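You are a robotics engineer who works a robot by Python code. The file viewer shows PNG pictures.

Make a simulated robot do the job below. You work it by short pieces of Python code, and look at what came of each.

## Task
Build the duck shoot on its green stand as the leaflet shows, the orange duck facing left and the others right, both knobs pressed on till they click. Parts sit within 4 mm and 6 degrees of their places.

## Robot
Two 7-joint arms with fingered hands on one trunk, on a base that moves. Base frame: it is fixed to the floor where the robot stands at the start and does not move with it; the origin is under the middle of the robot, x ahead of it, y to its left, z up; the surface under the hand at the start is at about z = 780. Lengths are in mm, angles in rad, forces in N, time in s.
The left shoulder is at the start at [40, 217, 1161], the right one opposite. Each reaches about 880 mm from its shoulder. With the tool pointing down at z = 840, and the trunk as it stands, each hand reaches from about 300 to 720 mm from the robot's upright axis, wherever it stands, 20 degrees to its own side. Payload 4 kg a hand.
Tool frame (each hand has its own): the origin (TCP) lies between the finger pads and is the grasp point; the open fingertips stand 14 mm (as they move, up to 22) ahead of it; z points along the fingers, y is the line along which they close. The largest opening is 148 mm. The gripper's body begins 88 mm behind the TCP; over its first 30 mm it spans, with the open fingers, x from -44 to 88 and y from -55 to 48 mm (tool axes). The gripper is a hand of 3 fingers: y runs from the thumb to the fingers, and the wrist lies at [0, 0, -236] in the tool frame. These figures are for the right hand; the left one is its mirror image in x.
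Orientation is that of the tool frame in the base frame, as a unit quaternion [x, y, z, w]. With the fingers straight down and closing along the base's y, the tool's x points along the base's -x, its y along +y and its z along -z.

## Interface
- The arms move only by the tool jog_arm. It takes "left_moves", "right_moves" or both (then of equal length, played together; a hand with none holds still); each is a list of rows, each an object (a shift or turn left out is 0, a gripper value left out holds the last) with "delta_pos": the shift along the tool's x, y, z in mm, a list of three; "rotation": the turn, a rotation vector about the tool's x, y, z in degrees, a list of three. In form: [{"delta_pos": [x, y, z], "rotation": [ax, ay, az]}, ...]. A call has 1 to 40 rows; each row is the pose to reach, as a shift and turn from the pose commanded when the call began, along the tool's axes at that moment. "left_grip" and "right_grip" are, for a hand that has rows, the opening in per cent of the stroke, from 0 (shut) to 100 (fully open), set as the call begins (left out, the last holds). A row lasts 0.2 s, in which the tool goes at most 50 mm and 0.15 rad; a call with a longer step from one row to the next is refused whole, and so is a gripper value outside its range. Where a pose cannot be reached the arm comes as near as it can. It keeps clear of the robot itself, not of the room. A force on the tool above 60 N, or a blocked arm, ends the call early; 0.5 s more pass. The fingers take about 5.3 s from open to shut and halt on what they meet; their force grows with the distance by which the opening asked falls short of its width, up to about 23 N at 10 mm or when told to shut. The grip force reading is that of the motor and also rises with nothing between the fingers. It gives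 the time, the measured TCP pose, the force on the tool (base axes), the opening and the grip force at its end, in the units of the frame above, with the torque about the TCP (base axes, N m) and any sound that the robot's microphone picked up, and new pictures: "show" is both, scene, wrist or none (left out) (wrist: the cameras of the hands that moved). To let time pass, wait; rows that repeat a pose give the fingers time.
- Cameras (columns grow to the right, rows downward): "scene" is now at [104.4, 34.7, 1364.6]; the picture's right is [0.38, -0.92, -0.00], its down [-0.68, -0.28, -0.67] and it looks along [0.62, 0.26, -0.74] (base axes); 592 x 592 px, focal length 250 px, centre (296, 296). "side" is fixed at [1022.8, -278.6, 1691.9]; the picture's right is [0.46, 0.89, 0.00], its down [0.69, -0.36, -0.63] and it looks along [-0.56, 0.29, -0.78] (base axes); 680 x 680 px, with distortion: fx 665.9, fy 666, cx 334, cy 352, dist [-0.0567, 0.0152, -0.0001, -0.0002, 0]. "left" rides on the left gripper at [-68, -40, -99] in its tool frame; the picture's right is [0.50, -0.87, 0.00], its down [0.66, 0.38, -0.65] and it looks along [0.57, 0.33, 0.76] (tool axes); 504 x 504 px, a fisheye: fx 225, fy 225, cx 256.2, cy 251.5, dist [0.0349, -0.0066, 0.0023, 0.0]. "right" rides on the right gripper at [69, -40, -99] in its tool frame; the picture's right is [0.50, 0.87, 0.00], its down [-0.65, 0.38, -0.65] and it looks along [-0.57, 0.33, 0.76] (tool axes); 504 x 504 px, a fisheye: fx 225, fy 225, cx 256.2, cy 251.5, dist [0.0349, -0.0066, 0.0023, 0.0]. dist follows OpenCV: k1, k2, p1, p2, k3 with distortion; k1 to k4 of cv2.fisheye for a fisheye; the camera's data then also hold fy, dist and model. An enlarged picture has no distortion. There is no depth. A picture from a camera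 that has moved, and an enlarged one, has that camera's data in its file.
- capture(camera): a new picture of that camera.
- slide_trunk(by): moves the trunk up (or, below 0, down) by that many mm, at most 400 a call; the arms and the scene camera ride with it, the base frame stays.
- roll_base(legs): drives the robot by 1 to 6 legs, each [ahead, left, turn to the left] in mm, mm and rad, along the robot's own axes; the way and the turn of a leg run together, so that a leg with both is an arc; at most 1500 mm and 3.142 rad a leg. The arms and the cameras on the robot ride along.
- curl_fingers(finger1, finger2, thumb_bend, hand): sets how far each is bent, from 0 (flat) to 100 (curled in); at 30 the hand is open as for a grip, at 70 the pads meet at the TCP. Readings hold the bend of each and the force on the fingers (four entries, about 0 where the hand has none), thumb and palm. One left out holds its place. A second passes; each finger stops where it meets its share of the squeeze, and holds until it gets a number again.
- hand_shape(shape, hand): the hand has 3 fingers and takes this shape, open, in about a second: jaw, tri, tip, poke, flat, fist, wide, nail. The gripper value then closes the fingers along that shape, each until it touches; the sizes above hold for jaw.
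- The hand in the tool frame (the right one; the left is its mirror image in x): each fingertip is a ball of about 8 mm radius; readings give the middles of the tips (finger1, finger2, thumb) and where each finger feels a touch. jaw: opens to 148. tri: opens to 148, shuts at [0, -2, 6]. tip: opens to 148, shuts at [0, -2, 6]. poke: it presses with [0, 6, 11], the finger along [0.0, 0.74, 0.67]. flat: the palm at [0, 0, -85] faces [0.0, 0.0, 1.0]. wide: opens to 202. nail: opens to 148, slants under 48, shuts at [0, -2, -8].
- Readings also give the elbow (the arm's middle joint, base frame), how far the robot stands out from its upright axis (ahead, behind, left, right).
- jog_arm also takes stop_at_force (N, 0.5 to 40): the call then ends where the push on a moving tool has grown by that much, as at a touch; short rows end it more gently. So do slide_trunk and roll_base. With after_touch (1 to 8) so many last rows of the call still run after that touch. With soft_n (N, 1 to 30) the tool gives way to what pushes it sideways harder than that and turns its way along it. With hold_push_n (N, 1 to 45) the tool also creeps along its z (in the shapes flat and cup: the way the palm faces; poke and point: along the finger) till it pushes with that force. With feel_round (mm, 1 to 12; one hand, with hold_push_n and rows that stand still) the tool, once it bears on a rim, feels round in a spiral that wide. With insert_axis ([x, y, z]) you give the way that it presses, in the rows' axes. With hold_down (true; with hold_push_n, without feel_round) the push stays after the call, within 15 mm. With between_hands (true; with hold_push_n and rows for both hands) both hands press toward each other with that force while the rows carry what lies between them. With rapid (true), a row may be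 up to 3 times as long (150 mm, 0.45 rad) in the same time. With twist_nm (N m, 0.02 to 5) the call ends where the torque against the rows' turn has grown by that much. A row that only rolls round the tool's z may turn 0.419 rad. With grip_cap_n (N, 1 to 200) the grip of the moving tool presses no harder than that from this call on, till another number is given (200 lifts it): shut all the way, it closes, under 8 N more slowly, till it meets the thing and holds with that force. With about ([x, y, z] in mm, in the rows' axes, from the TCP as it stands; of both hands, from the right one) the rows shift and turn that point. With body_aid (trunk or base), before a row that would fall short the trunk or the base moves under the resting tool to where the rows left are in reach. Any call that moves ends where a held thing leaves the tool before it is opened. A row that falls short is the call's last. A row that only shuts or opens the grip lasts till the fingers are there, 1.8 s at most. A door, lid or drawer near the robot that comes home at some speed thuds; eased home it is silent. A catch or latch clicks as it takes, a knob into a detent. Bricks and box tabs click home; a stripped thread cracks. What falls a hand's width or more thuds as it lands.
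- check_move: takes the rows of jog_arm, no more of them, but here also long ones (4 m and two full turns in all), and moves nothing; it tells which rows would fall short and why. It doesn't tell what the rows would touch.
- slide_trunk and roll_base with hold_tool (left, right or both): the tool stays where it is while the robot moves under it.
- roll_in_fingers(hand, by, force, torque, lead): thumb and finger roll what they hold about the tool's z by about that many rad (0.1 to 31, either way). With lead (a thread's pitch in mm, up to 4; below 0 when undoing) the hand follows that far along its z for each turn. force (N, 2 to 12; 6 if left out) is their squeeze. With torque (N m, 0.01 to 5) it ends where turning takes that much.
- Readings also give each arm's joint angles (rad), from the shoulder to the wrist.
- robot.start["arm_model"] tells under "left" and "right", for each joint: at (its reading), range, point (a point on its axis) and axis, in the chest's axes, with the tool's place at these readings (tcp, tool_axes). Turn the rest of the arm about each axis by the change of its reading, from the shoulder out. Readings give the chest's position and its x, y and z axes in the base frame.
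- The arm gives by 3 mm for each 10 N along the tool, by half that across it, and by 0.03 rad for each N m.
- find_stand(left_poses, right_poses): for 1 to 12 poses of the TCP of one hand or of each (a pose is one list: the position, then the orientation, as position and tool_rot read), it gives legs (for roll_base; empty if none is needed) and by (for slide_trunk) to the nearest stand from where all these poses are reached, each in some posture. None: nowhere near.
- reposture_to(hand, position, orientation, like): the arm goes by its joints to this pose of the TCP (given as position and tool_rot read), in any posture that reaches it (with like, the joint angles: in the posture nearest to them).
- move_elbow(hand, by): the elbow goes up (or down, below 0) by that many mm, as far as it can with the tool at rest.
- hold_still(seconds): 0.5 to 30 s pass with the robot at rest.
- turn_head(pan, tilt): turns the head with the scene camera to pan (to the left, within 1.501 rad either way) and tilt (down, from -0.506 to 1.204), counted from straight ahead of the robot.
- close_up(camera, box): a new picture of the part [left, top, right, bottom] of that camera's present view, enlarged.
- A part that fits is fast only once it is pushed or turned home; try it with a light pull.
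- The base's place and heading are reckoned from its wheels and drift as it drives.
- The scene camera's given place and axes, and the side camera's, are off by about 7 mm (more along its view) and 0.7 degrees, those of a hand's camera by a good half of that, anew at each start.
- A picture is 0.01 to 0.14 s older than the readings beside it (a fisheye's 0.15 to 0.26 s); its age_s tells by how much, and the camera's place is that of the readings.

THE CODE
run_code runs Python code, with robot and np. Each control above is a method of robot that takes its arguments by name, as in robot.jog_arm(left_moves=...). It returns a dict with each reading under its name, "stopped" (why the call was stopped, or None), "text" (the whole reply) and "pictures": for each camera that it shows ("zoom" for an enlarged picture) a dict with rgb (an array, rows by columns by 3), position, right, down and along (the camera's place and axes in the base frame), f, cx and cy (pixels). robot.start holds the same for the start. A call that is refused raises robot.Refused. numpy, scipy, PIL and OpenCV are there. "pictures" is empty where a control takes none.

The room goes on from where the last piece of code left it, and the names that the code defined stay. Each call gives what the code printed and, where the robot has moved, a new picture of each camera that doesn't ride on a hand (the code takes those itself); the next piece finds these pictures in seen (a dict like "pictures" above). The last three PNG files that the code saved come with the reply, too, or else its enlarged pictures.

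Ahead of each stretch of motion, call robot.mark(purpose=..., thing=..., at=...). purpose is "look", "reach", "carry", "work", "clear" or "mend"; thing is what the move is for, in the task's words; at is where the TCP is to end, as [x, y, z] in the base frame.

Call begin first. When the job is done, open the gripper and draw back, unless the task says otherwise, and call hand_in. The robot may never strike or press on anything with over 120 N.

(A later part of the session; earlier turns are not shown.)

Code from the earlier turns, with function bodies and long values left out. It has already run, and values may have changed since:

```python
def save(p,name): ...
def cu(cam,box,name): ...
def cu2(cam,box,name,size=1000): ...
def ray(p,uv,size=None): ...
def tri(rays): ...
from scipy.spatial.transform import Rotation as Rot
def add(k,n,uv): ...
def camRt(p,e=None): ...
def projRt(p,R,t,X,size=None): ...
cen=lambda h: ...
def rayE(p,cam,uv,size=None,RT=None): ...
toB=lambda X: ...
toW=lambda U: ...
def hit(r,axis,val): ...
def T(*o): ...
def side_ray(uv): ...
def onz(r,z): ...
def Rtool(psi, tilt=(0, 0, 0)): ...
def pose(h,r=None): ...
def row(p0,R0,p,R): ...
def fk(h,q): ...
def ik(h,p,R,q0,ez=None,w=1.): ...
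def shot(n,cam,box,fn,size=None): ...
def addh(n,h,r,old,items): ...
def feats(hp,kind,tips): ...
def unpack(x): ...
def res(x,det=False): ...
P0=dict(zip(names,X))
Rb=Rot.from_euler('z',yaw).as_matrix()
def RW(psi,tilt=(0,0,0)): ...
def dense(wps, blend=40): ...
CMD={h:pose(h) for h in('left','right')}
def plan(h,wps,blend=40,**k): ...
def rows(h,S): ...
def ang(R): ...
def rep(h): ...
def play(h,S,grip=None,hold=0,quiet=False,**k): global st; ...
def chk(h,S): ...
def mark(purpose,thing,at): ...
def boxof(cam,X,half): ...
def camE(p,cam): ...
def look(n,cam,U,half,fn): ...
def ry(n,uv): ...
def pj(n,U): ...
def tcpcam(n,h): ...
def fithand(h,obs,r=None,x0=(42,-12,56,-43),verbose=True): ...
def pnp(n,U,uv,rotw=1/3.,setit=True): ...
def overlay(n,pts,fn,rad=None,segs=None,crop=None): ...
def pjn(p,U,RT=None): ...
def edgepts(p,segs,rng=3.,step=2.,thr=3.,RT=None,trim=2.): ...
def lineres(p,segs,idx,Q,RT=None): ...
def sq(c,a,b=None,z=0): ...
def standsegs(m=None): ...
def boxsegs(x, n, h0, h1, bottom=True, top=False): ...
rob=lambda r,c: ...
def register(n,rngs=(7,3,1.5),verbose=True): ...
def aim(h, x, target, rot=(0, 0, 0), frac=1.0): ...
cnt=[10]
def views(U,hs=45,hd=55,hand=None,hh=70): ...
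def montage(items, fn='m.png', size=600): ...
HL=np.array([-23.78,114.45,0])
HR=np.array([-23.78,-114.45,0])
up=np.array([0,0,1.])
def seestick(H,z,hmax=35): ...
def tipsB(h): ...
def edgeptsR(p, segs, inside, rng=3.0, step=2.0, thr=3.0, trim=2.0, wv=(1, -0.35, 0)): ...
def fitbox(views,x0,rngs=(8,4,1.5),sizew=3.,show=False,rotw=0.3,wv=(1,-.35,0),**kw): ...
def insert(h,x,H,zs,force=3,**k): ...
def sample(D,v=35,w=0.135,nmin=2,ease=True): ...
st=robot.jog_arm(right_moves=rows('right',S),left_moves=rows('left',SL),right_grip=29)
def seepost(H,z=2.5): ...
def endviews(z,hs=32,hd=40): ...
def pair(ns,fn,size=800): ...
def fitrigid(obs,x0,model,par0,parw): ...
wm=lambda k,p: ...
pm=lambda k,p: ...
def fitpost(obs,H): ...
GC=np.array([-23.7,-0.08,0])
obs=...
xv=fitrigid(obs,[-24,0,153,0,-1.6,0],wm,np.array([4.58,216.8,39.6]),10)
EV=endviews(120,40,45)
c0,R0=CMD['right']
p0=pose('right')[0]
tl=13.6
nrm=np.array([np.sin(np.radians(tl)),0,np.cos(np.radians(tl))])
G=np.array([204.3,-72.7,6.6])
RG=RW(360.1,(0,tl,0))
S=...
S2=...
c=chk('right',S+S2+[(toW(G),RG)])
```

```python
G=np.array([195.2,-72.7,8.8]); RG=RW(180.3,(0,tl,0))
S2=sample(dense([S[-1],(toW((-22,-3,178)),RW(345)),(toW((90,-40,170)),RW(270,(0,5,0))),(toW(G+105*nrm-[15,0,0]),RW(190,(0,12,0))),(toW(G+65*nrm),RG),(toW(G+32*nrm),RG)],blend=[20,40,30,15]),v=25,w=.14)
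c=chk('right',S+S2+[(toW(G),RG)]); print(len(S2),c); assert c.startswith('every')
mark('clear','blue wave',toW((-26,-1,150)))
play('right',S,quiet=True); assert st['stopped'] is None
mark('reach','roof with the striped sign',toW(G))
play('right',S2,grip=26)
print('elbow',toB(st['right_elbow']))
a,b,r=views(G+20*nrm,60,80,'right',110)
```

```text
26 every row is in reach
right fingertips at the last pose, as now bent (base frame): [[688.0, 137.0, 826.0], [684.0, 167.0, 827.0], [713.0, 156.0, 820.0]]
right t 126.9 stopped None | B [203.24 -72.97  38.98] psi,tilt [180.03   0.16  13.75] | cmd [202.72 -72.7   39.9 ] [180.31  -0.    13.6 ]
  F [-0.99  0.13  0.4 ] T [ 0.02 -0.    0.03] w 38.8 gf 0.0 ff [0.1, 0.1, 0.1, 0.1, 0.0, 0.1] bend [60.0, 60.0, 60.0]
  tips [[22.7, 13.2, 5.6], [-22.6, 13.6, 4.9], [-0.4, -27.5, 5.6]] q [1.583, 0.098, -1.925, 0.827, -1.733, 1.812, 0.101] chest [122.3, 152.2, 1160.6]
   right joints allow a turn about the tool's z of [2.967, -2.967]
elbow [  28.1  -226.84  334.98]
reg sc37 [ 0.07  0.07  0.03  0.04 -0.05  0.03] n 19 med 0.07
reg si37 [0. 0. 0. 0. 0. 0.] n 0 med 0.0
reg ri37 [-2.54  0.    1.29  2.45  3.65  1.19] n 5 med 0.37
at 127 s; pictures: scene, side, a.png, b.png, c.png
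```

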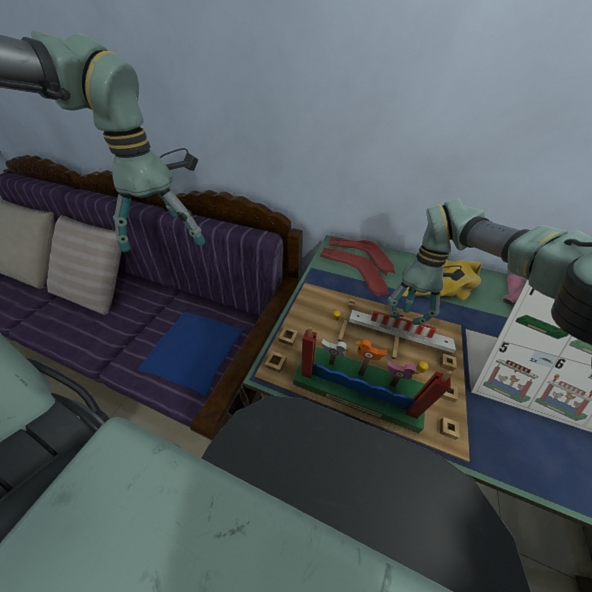

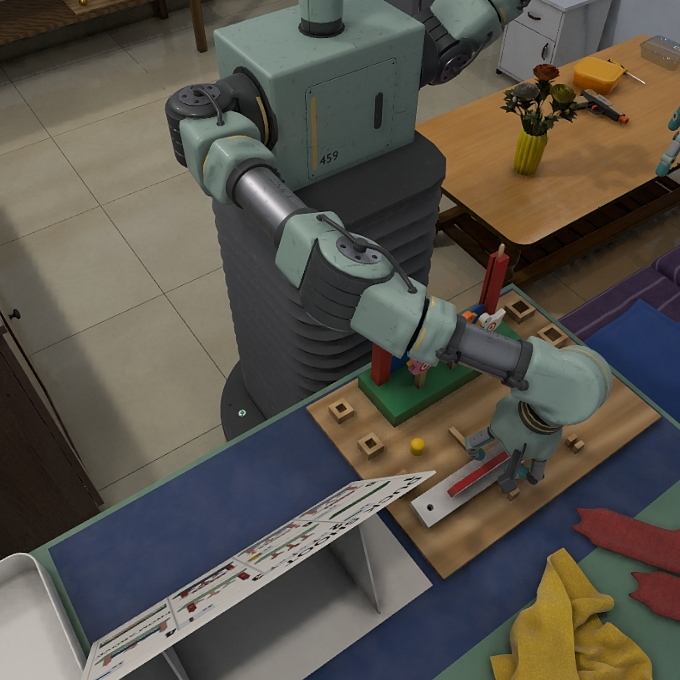

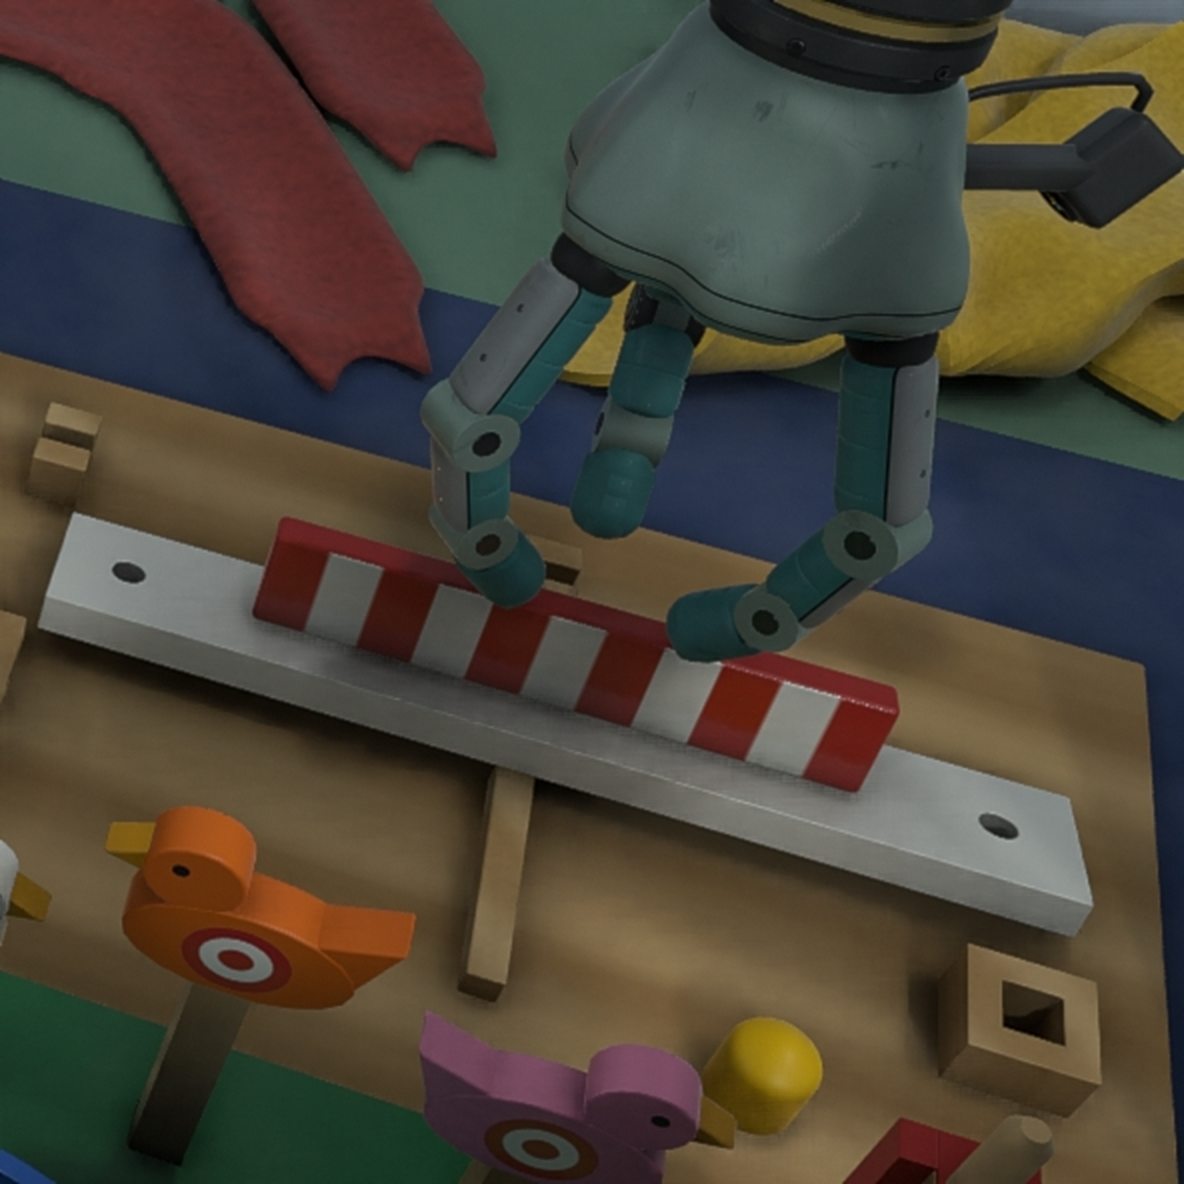

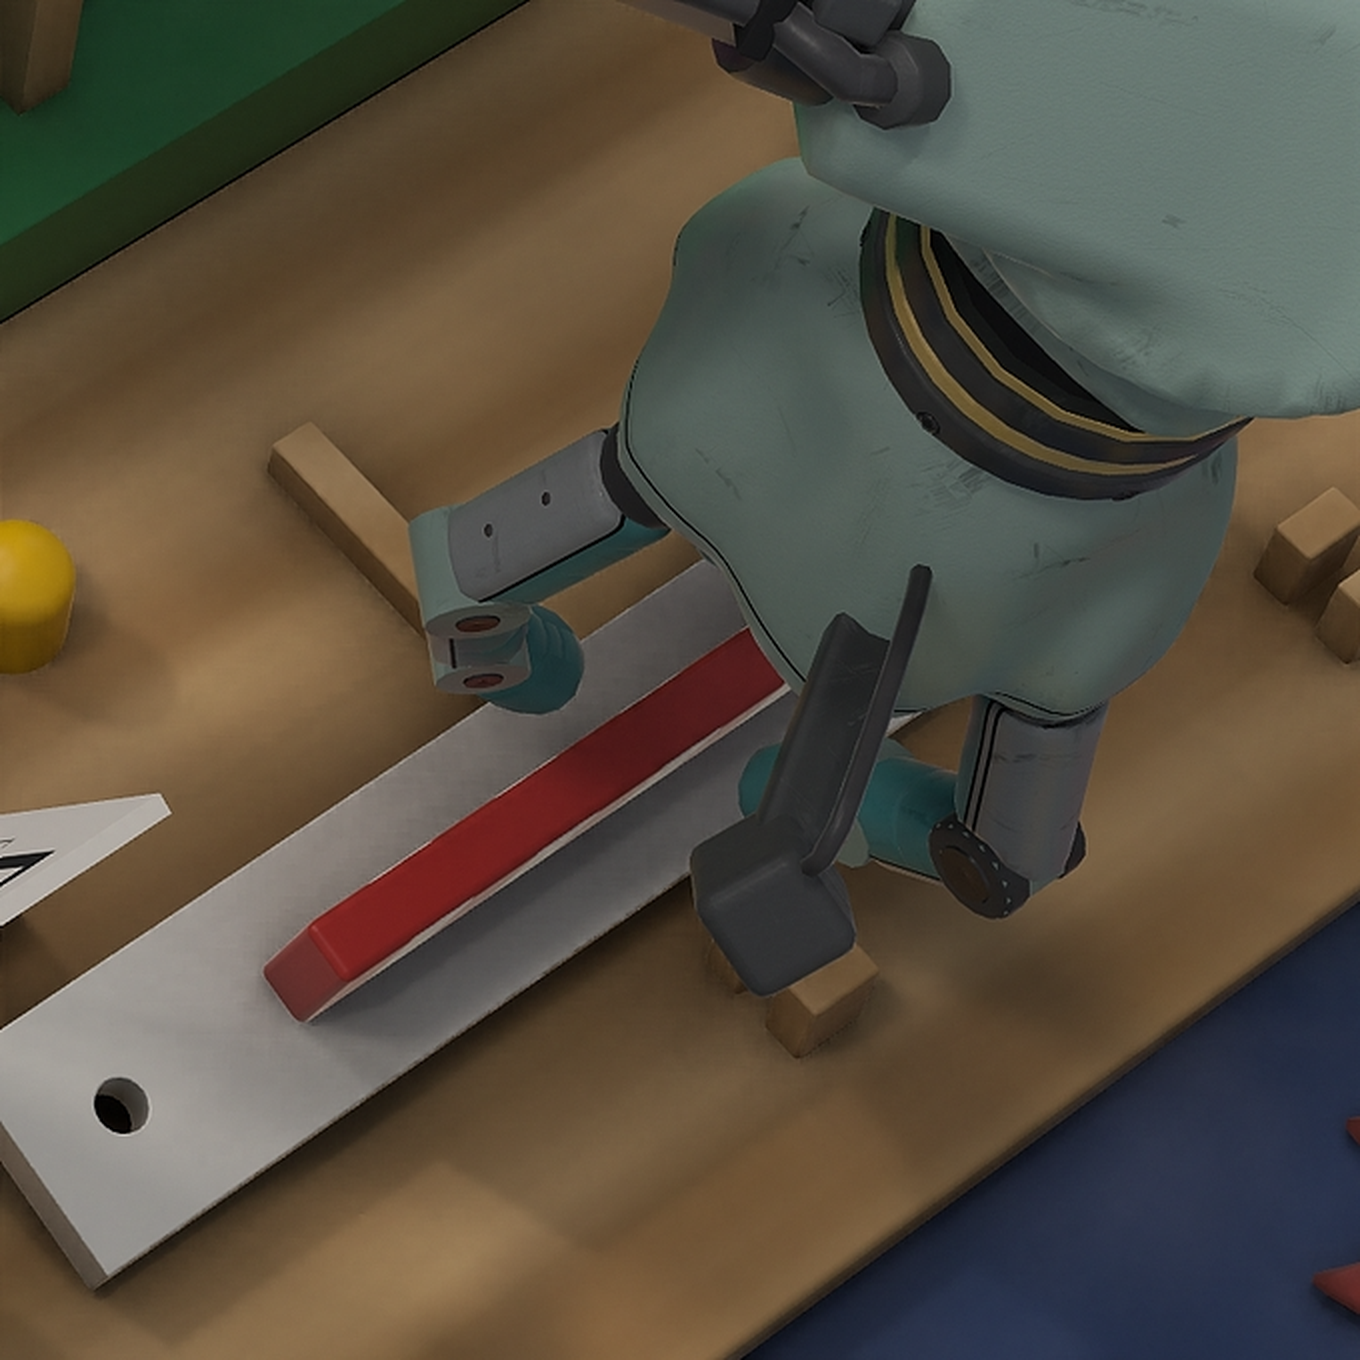

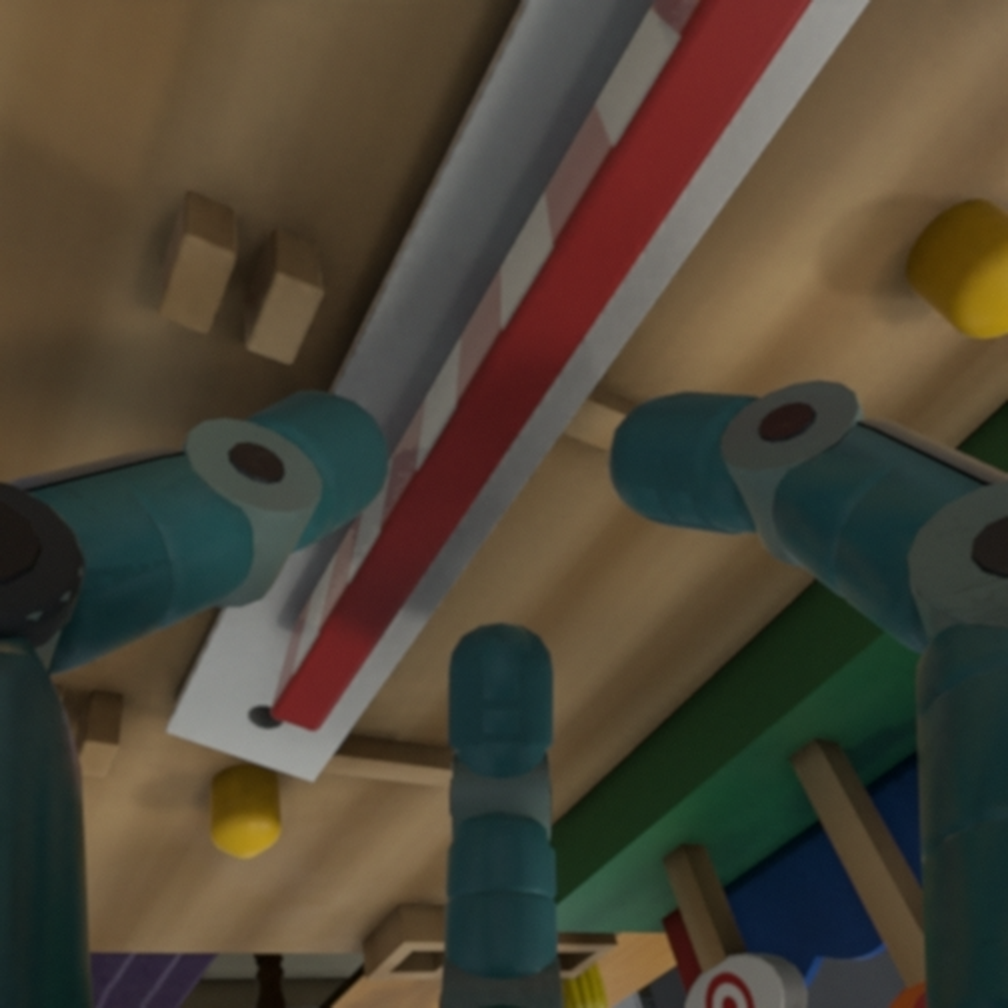

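```python
x=fithand('right',[(a,'m',1,(486,444)),(a,'d',1,(488,545)),(a,'m',0,(859,546)),(a,'d',0,(764,622)),(b,'m',0,(476,624)),(b,'d',0,(483,681))],x0=(42,-11.3,53.5,-43.2))
assert np.abs(x[:3]).max()<3
o,d=ry(a,(38,628)); o=toB(o); d=d@Rb; X0_=toB(P0['rf_fl']); yy=np.array([nrm[2],0,-nrm[0]]); X=o+d*((X0_-o)@yy)/(d@yy); print('roof thickness',(X0_-X)@nrm)
CMD['right']=(pose('right')[0]+Rb@x[:3],CMD['right'][1])
play('right',plan('right',[(toW(G),RG)],v=10),grip=22,quiet=True); assert st['stopped'] is None
play('right',[CMD['right']],grip=0)
assert st['right_grip_force']>18 and st['right_gripper_width']>8
mark('carry','roof with the striped sign',toW((-28.5,0,182)))
S=plan('right',[(toW(G+[2,0,16]),RG)],v=6,ease=False)
RL=RW(180.3,(0,-.8,0))
S+=sample(dense([S[-1],(toW((190,-65,120)),RW(180.3,(0,7,0))),(toW((80,-12,232)),RW(180.3)),(toW((-28.5,0,232)),RL),(toW((-28.5,0,213)),RL)],blend=[45,45,14]),v=28)
c=chk('right',S); assert c.startswith('every'),c
play('right',S)
def endviews(z,hs=32,hd=40,k=1.):
    out=[]
    for H in(HL,HR):
        cnt[0]+=1
        for cam,half in(('scene',hs),('side',hd)):
            n=cam[:2]+str(cnt[0]); look(n,cam,H*[1,k,1]+z*up,half,'a.png'); out.append(n)
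    return out
EV=endviews(182,42,45); pair(EV[:2],'mL.png'); pair(EV[2:],'mR.png'); print(EV)
```

```text
offset [-1.11 -0.08 -0.63] true TCP [202.13 -73.06  38.35] par [ 42.91 -11.31  54.39 -43.21] res [-0.3  1.   0.   0.   1.8  1.1  1.3  1.6  1.9 -0.5  1.5 -0.2]
roof thickness 10.830280086158819
right t 130.6 stopped None | B [196.09 -72.14  11.38] psi,tilt [180.03   0.16  13.75] | cmd [195.2 -72.7   8.8] [180.31  -0.    13.6 ]
  F [ 0.35  0.36 -0.5 ] T [ 0.01 -0.03  0.  ] w 14.5 gf 23.1 ff [0.0, 0.0, 0.0, 0.0, 20.9, 0.0] bend [71.0, 72.0, 64.0]
  tips [[7.2, 5.2, 3.1], [-2.8, 5.2, 4.5], [1.1, -17.3, 4.3]] q [1.534, 0.105, -1.922, 0.852, -1.745, 1.754, 0.145] chest [122.4, 152.2, 1160.6]
   left_mean force [-0.06, 0.21, -0.08]
   right_mean force [0.07, 0.13, 0.11]
   right_touch [None, None, [-0.5, -12.4, 4.9]]
   right joints allow a turn about the tool's z of [2.967, -3.142]
right t 134.9 stopped None | B [-29.24   1.07 214.38] psi,tilt [179.96   0.12  -0.66] | cmd [-28.5   0.  213. ] [180.3   0.   -0.8]
  F [ 0.36  0.46 -0.4 ] T [ 0.03 -0.    0.  ] w 14.5 gf 23.0 ff [0.0, 0.0, 0.1, 0.0, 20.5, 0.0] bend [71.0, 72.0, 64.0]
  tips [[7.2, 5.2, 3.1], [-2.8, 5.2, 4.5], [1.1, -17.3, 4.3]] q [1.923, 0.248, -1.564, 2.063, -1.803, 1.803, 1.239] chest [121.2, 151.8, 1158.7]
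   right_touch [None, None, [-0.2, -12.9, 5.1]]
   right joints allow a turn about the tool's z of [2.269, -4.189]
['sc38', 'si38', 'sc39', 'si39']
at 135 s; pictures: scene, side, mL.png, mR.png
```

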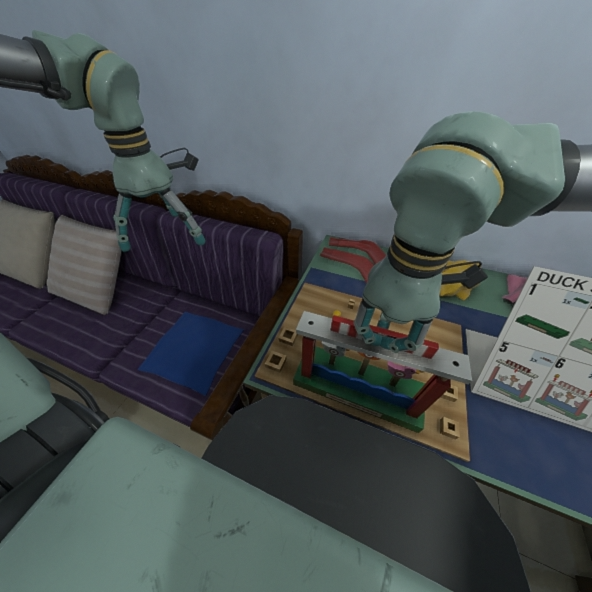

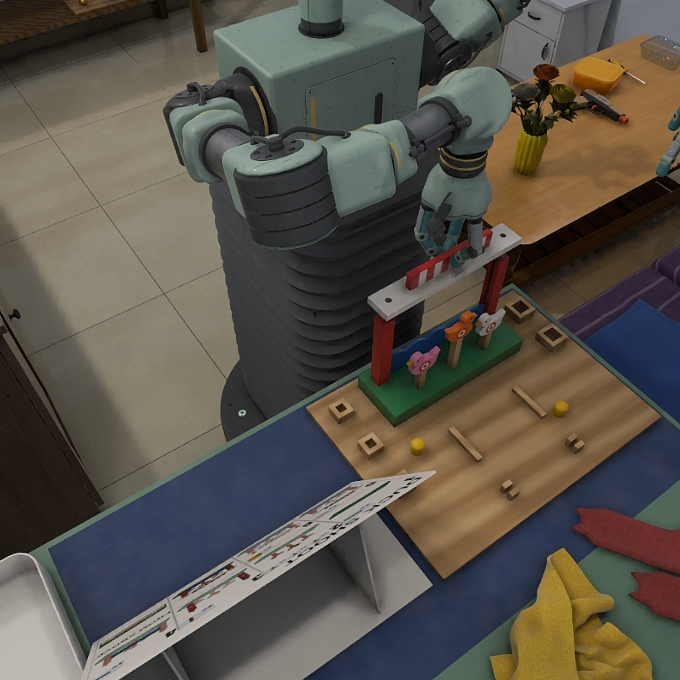

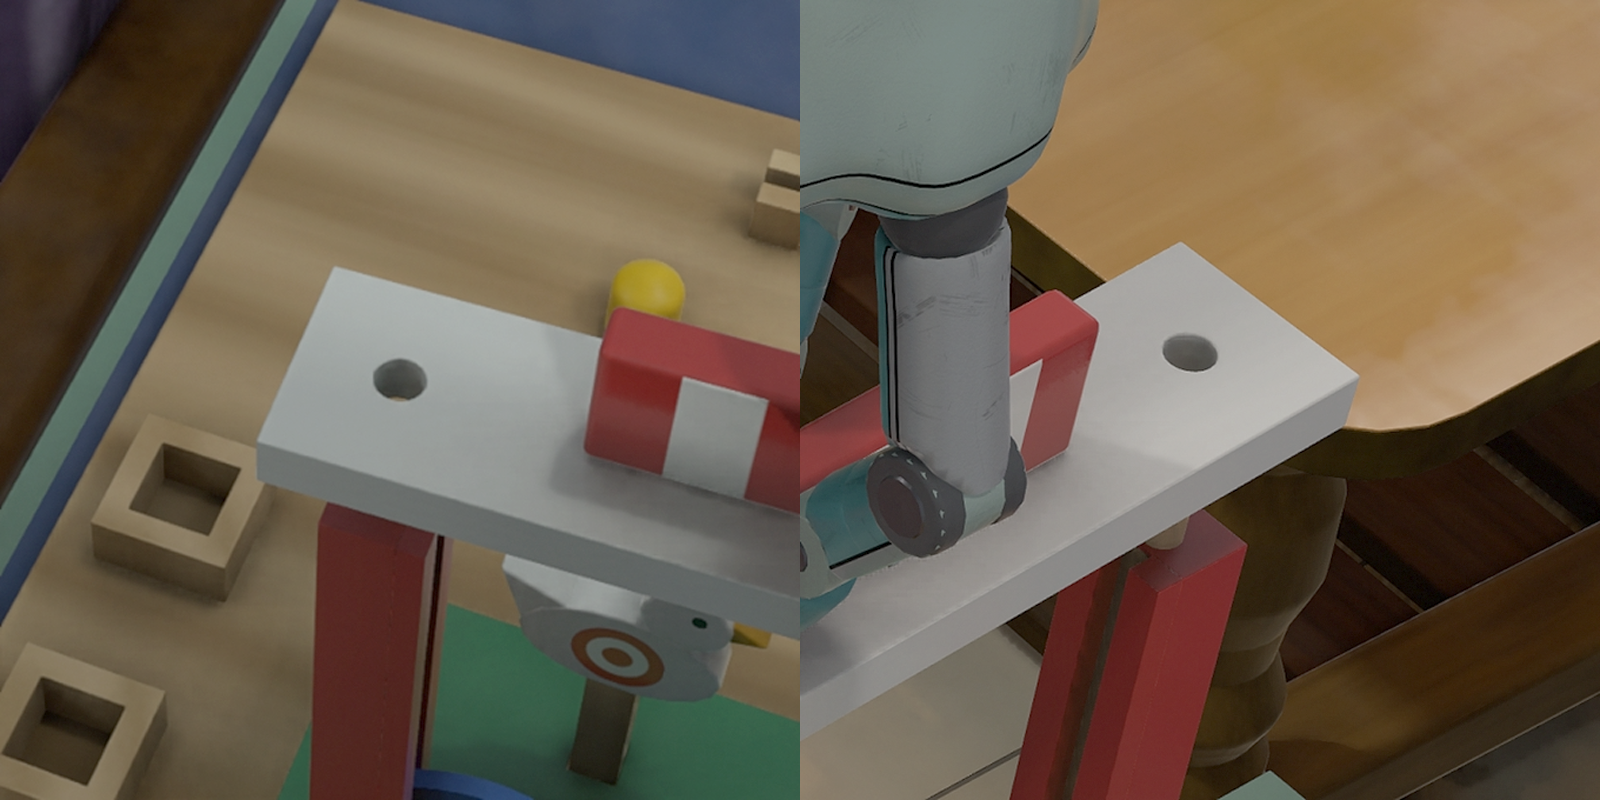

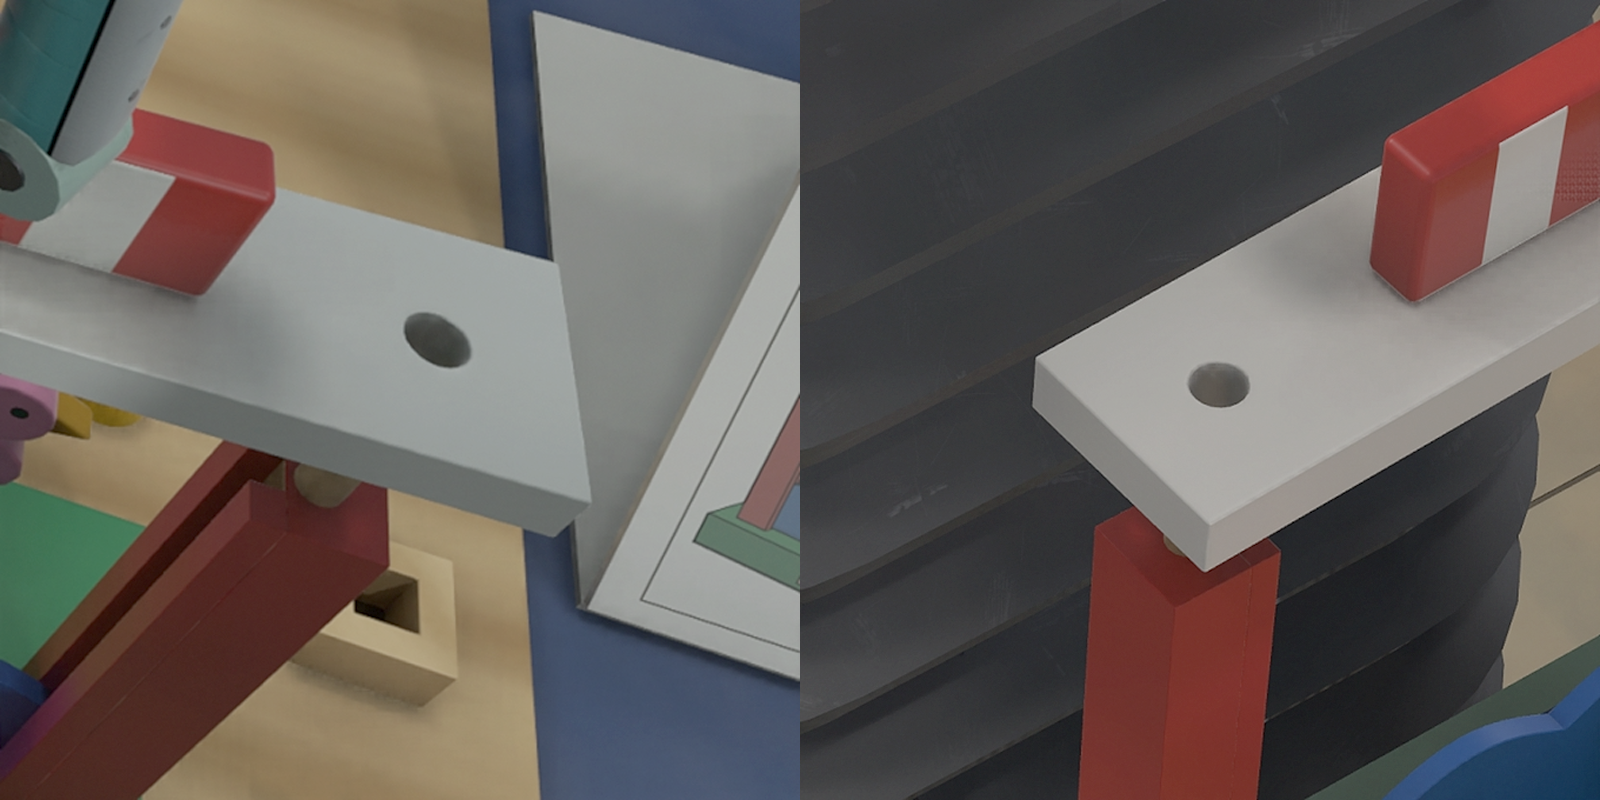

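```python
rm=lambda k,p:((0,k[1]*p[3]/2,p[2]) if k[0]==0 else (k[0]*p[0]/2,k[1]*p[1]/2,k[2]*p[2]))
obs=[('sc38',(0,1,1),(400,380)),('sc38',(1,1,1),(335,266)),('sc38',(-1,1,1),(257,442)),('sc38',(-1,1,0),(258,480)),('si38',(0,1,1),(390,352.5)),('si38',(-1,1,1),(382,242)),('si38',(1,1,1),(559,376)),('si38',(1,1,0),(545,425)),
('sc39',(0,-1,1),(437.5,340)),('sc39',(1,-1,1),(558,263)),('sc39',(-1,-1,1),(591,503)),('sc39',(-1,-1,0),(553,537)),('si39',(0,-1,1),(419,384.5)),('si39',(-1,-1,1),(235,357)),('si39',(-1,-1,0),(232,405)),('si39',(1,-1,1),(410,524)),('si39',(1,-1,0),(406,572))]
xr=fitrigid(obs,[-24,0,180,0,0,0],rm,np.array([43.3,268.7,10.8,228.9]),0.01)
pL=fitpost([('sc38',(-1,1,0),(319,523)),('sc38',(-1,-1,0),(425,560)),('si38',(1,-1,0),(358,592)),('si38',(1,1,0),(447,544))],HL)
pR=fitpost([('sc39',(-1,1,0),(247,524)),('sc39',(-1,-1,0),(389,569)),('si39',(-1,-1,0),(296,527)),('si39',(1,-1,0),(375,606)),('si39',(1,1,0),(481,549))],HR)
```

```text
fit [-22.27  -1.15 180.69  -0.08   1.14   2.03  43.5  268.31  11.46 229.02] res [ 0.3  0.2  0.2  0.4  0.6 -0.1 -0.7  0.1  0.7  0.1 -1.3 -0.3  1.2  0.   0.1 -0.1  0.1  0.6  0.1  0.8  0.7  0.7  0.9  0.4  0.5  0.1  1.7 -0.2  1.3
  0.6  0.7 -0.4 -0.5 -0.2  0.  -0.   0.   0. ]
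post [-23.5  114.32 150.69  -0.3   21.73  24.5 ] [-0.4  0.3  0.3 -0.5 -0.2 -0.2 -0.   0.3]
post [ -23.87 -114.51  150.1     0.56   21.7    24.5 ] [ 1.  -0.2 -1.   0.4 -0.8 -1.1  1.   0.8 -0.2  0.2]
at 135 s; pictures: none, as the robot has not moved
```

```python
RC=np.array([-23.7,-0.1,0])
play('right',plan('right',[aim('right',xr,RC+176.7*up,rot=(0.05,0,-0.03))],v=2.5,nmin=3))
EV=endviews(182,42,45); pair(EV[:2],'mL.png'); pair(EV[2:],'mR.png'); print(EV)
```

```text
right t 136.2 stopped None | B [-30.16   0.99 208.98] psi,tilt [178.25   0.01  -1.95] | cmd [-30.51   1.23 208.88] [178.24   0.09  -1.94]
  F [-0.26  0.34 -0.8 ] T [ 0.02 -0.01  0.01] w 14.5 gf 22.8 ff [0.1, 0.0, 0.0, 0.0, 20.4, 0.0] bend [71.0, 72.0, 64.0]
  tips [[7.2, 5.2, 3.1], [-2.8, 5.2, 4.5], [1.1, -17.3, 4.3]] q [1.92, 0.239, -1.567, 2.087, -1.833, 1.796, 1.307] chest [121.0, 151.8, 1158.7]
   right_touch [None, None, [-0.7, -12.7, 5.1]]
   right joints allow a turn about the tool's z of [2.269, -4.189]
['sc40', 'si40', 'sc41', 'si41']
at 136 s; pictures: scene, side, mL.png, mR.png
```

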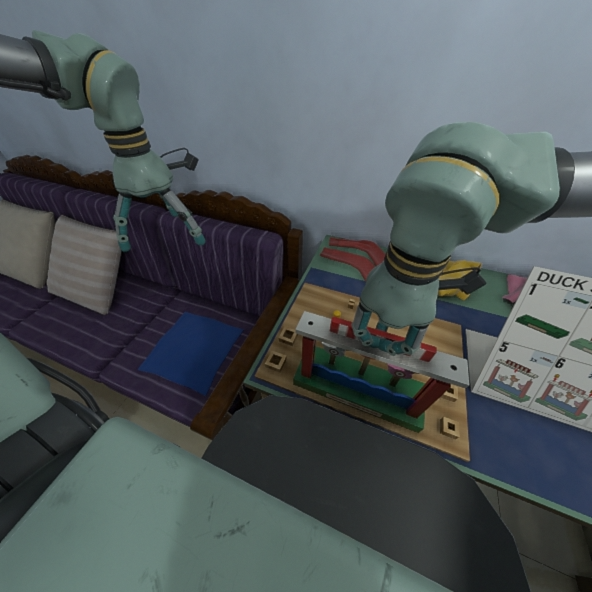

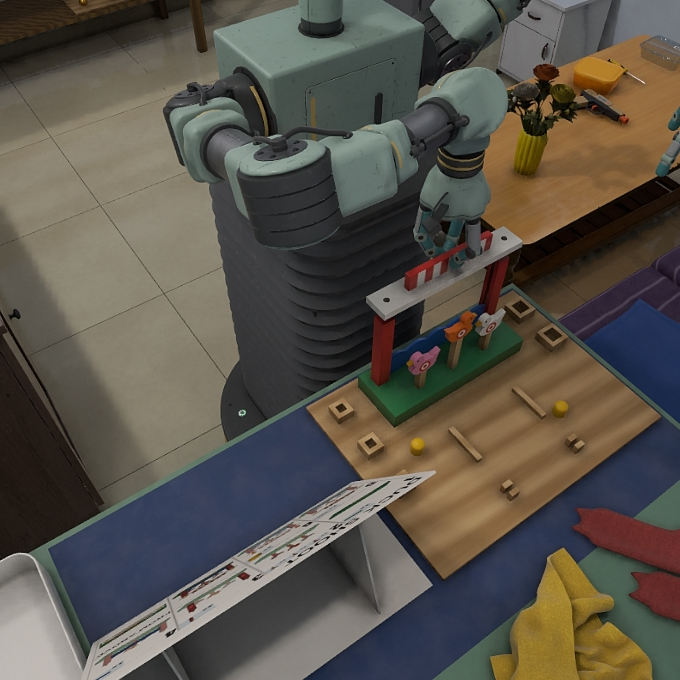

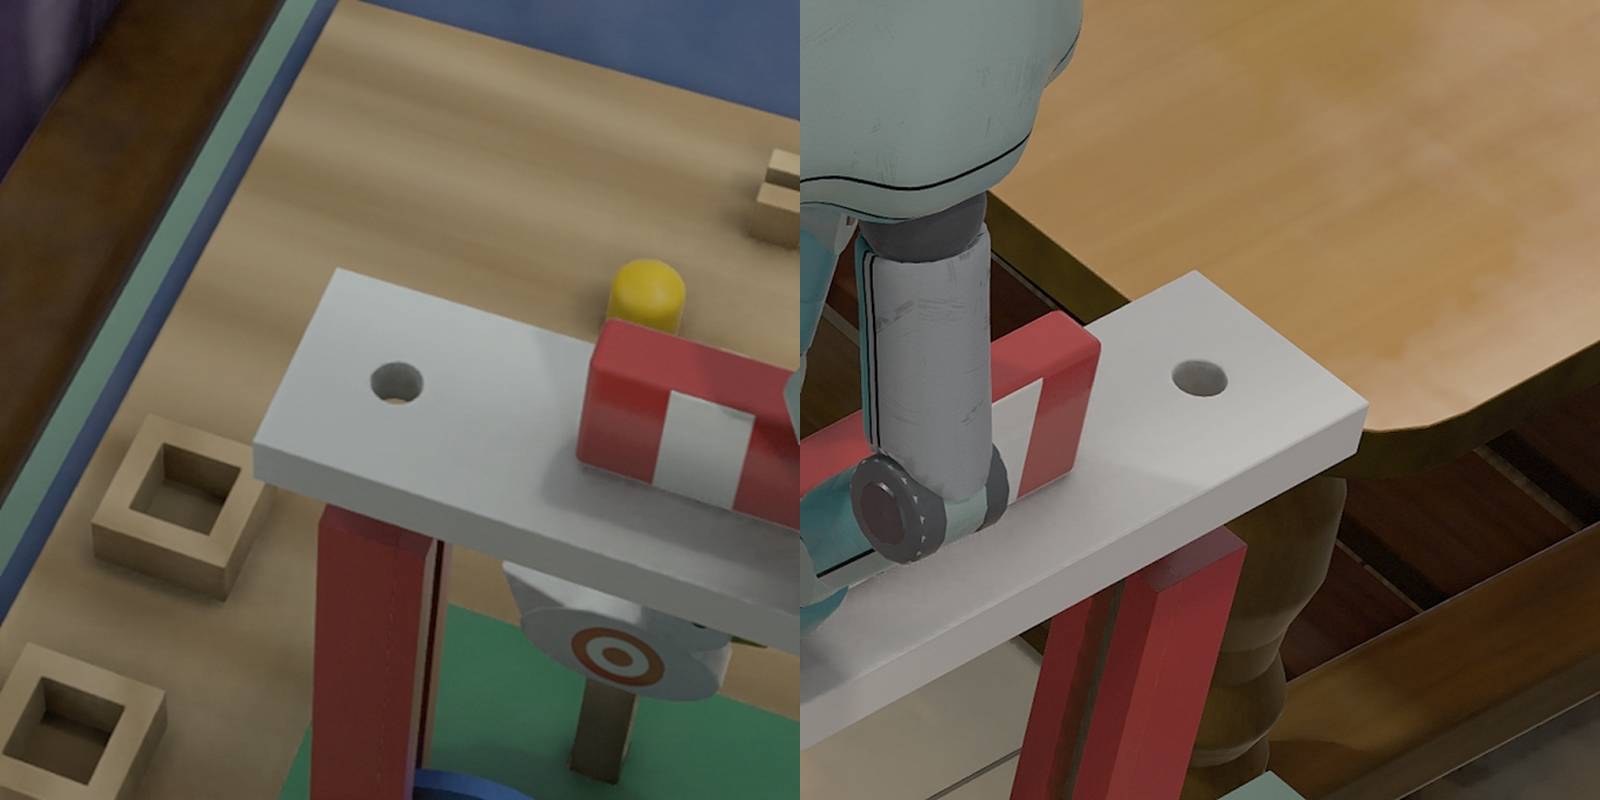

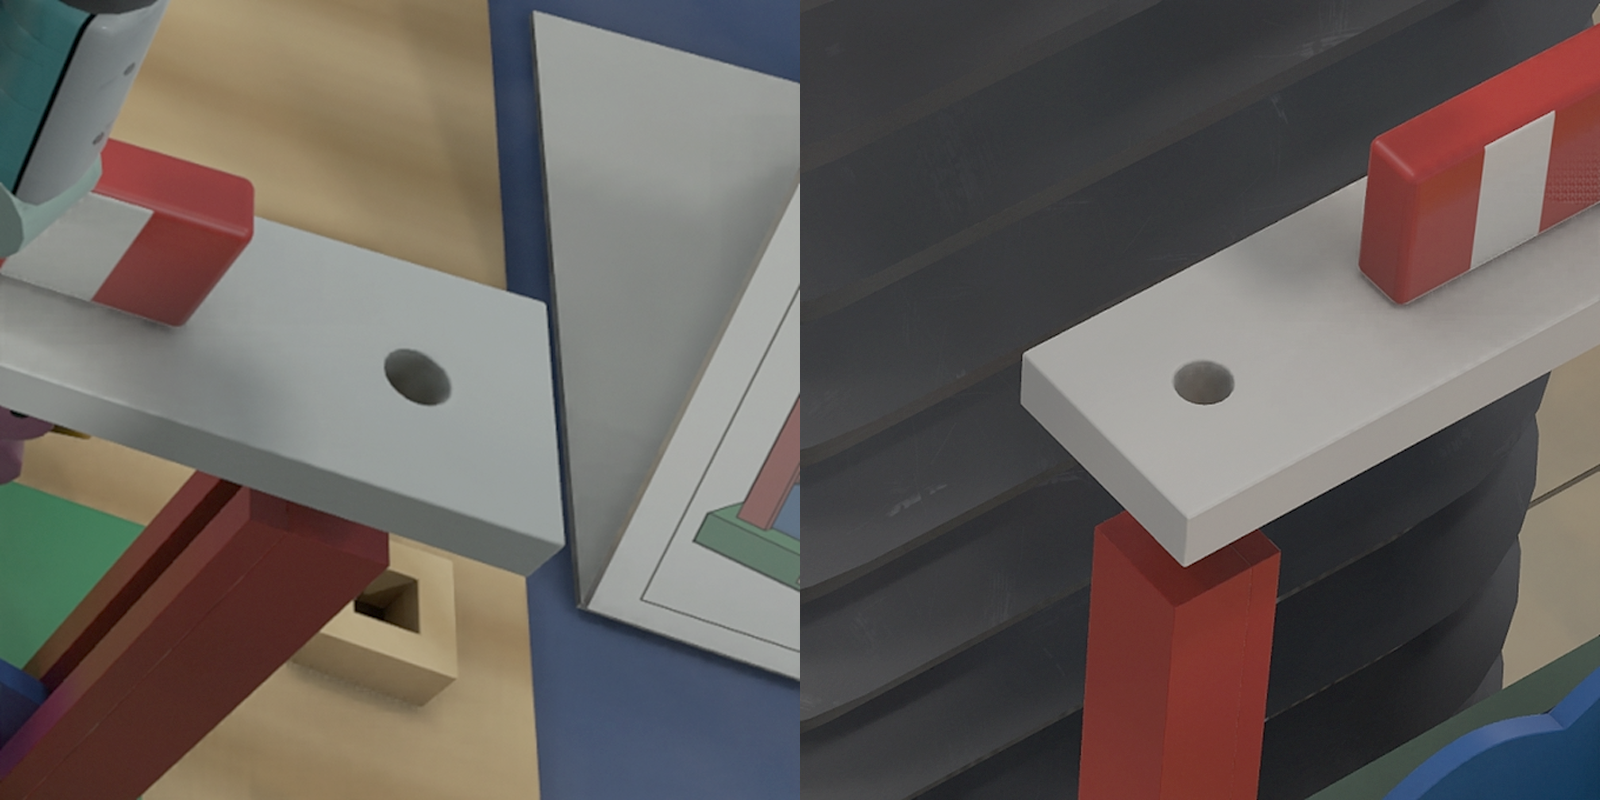

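```python
obs=[('sc40',(0,1,1),(397,382.5)),('sc40',(1,1,1),(337,268)),('sc40',(-1,1,1),(253,442)),('sc40',(-1,1,0),(255,477)),('si40',(0,1,1),(399.5,378)),('si40',(-1,1,1),(395,269)),('si40',(1,1,1),(568,403)),('si40',(1,1,0),(556,452)),
('sc41',(0,-1,1),(418,377)),('sc41',(1,-1,1),(546,303)),('sc41',(-1,-1,1),(565,545)),('sc41',(-1,-1,0),(528,577)),('si41',(0,-1,1),(403.5,382.5)),('si41',(-1,-1,1),(223,353)),('si41',(-1,-1,0),(221,402)),('si41',(1,-1,1),(388,518)),('si41',(1,-1,0),(385,567))]
xr=fitrigid(obs,[-24,0,177,0,0,0],rm,xr[6:],10)
print('hole offsets',xr[:2]-RC[:2],'yaw mm',np.radians(xr[5])*114.5)
assert np.abs(xr[:2]-RC[:2]).max()<1.3 and abs(xr[5])<.5
h='right'; x=xr.copy(); x[3:5]=0
S=[aim(h,x,RC+z*up,rot=(0,0,-.05)) for z in [175.5,174.5,173,171,169,166,163,160,157,154,152,151,150,149,148,147]]; c0=CMD[h]; p0=pose(h)[0]
play(h,S,stop_at_force=4,quiet=True)
if st['stopped'] is not None:
    c=S[-1][0].copy(); c[2]=c0[0][2]+pose(h)[0][2]-p0[2]; CMD[h]=(c,S[-1][1])
rep(h); print('bottom about',x[2]+pose(h)[0][2]-p0[2])
EV=endviews(165,42,45); pair(EV[:2],'mL.png'); pair(EV[2:],'mR.png'); print(EV)
```

```text
fit [-23.31  -0.01 176.17  -0.11  -0.01   0.19  43.43 268.36  11.43 229.03] res [ 0.8  0.8  0.9 -0.   1.3 -0.2 -0.4  1.4  0.7 -0.3  0.2 -0.1  1.6 -0.4 -0.5 -0.2  0.4  0.7 -0.2  0.5  0.4  0.8  0.3  0.1  0.8  0.   0.8 -0.3  0.4
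 -0.1  1.2  0.   0.2 -0.2 -0.6  0.6 -0.3  0.1]
hole offsets [0.39 0.09] yaw mm 0.38952953200214313
right t 139.9 stopped stopped in row 16 (right hand): the force on the tool changed by as much as was asked; the commanded pose now lies on the row's line, as far along as the tool got | B [-28.87   0.82 185.08] psi,tilt [178.01  -0.01  -2.11] | cmd [-30.9    1.17 184.98] [177.99   0.08  -1.94]
  F [-0.62 -0.93  1.4 ] T [-0.01 -0.03  0.02] w 14.5 gf 22.9 ff [0.0, 0.0, 0.0, 0.0, 20.9, 0.0] bend [71.0, 72.0, 64.0]
  tips [[7.2, 5.2, 3.1], [-2.8, 5.2, 4.5], [1.1, -17.3, 4.3]] q [1.873, 0.234, -1.602, 2.11, -1.883, 1.765, 1.346] chest [120.8, 151.8, 1158.7]
   right_touch [None, None, [-0.2, -11.7, 4.8]]
   right joints allow a turn about the tool's z of [2.269, -4.363]
   stopped in row 16 (right hand) the force on the tool changed by as much as was asked; the commanded pose now lies on the row's line, as far along as the tool got
bottom about 152.27179815880254
['sc42', 'si42', 'sc43', 'si43']
at 140 s; pictures: scene, side, mL.png, mR.png
```

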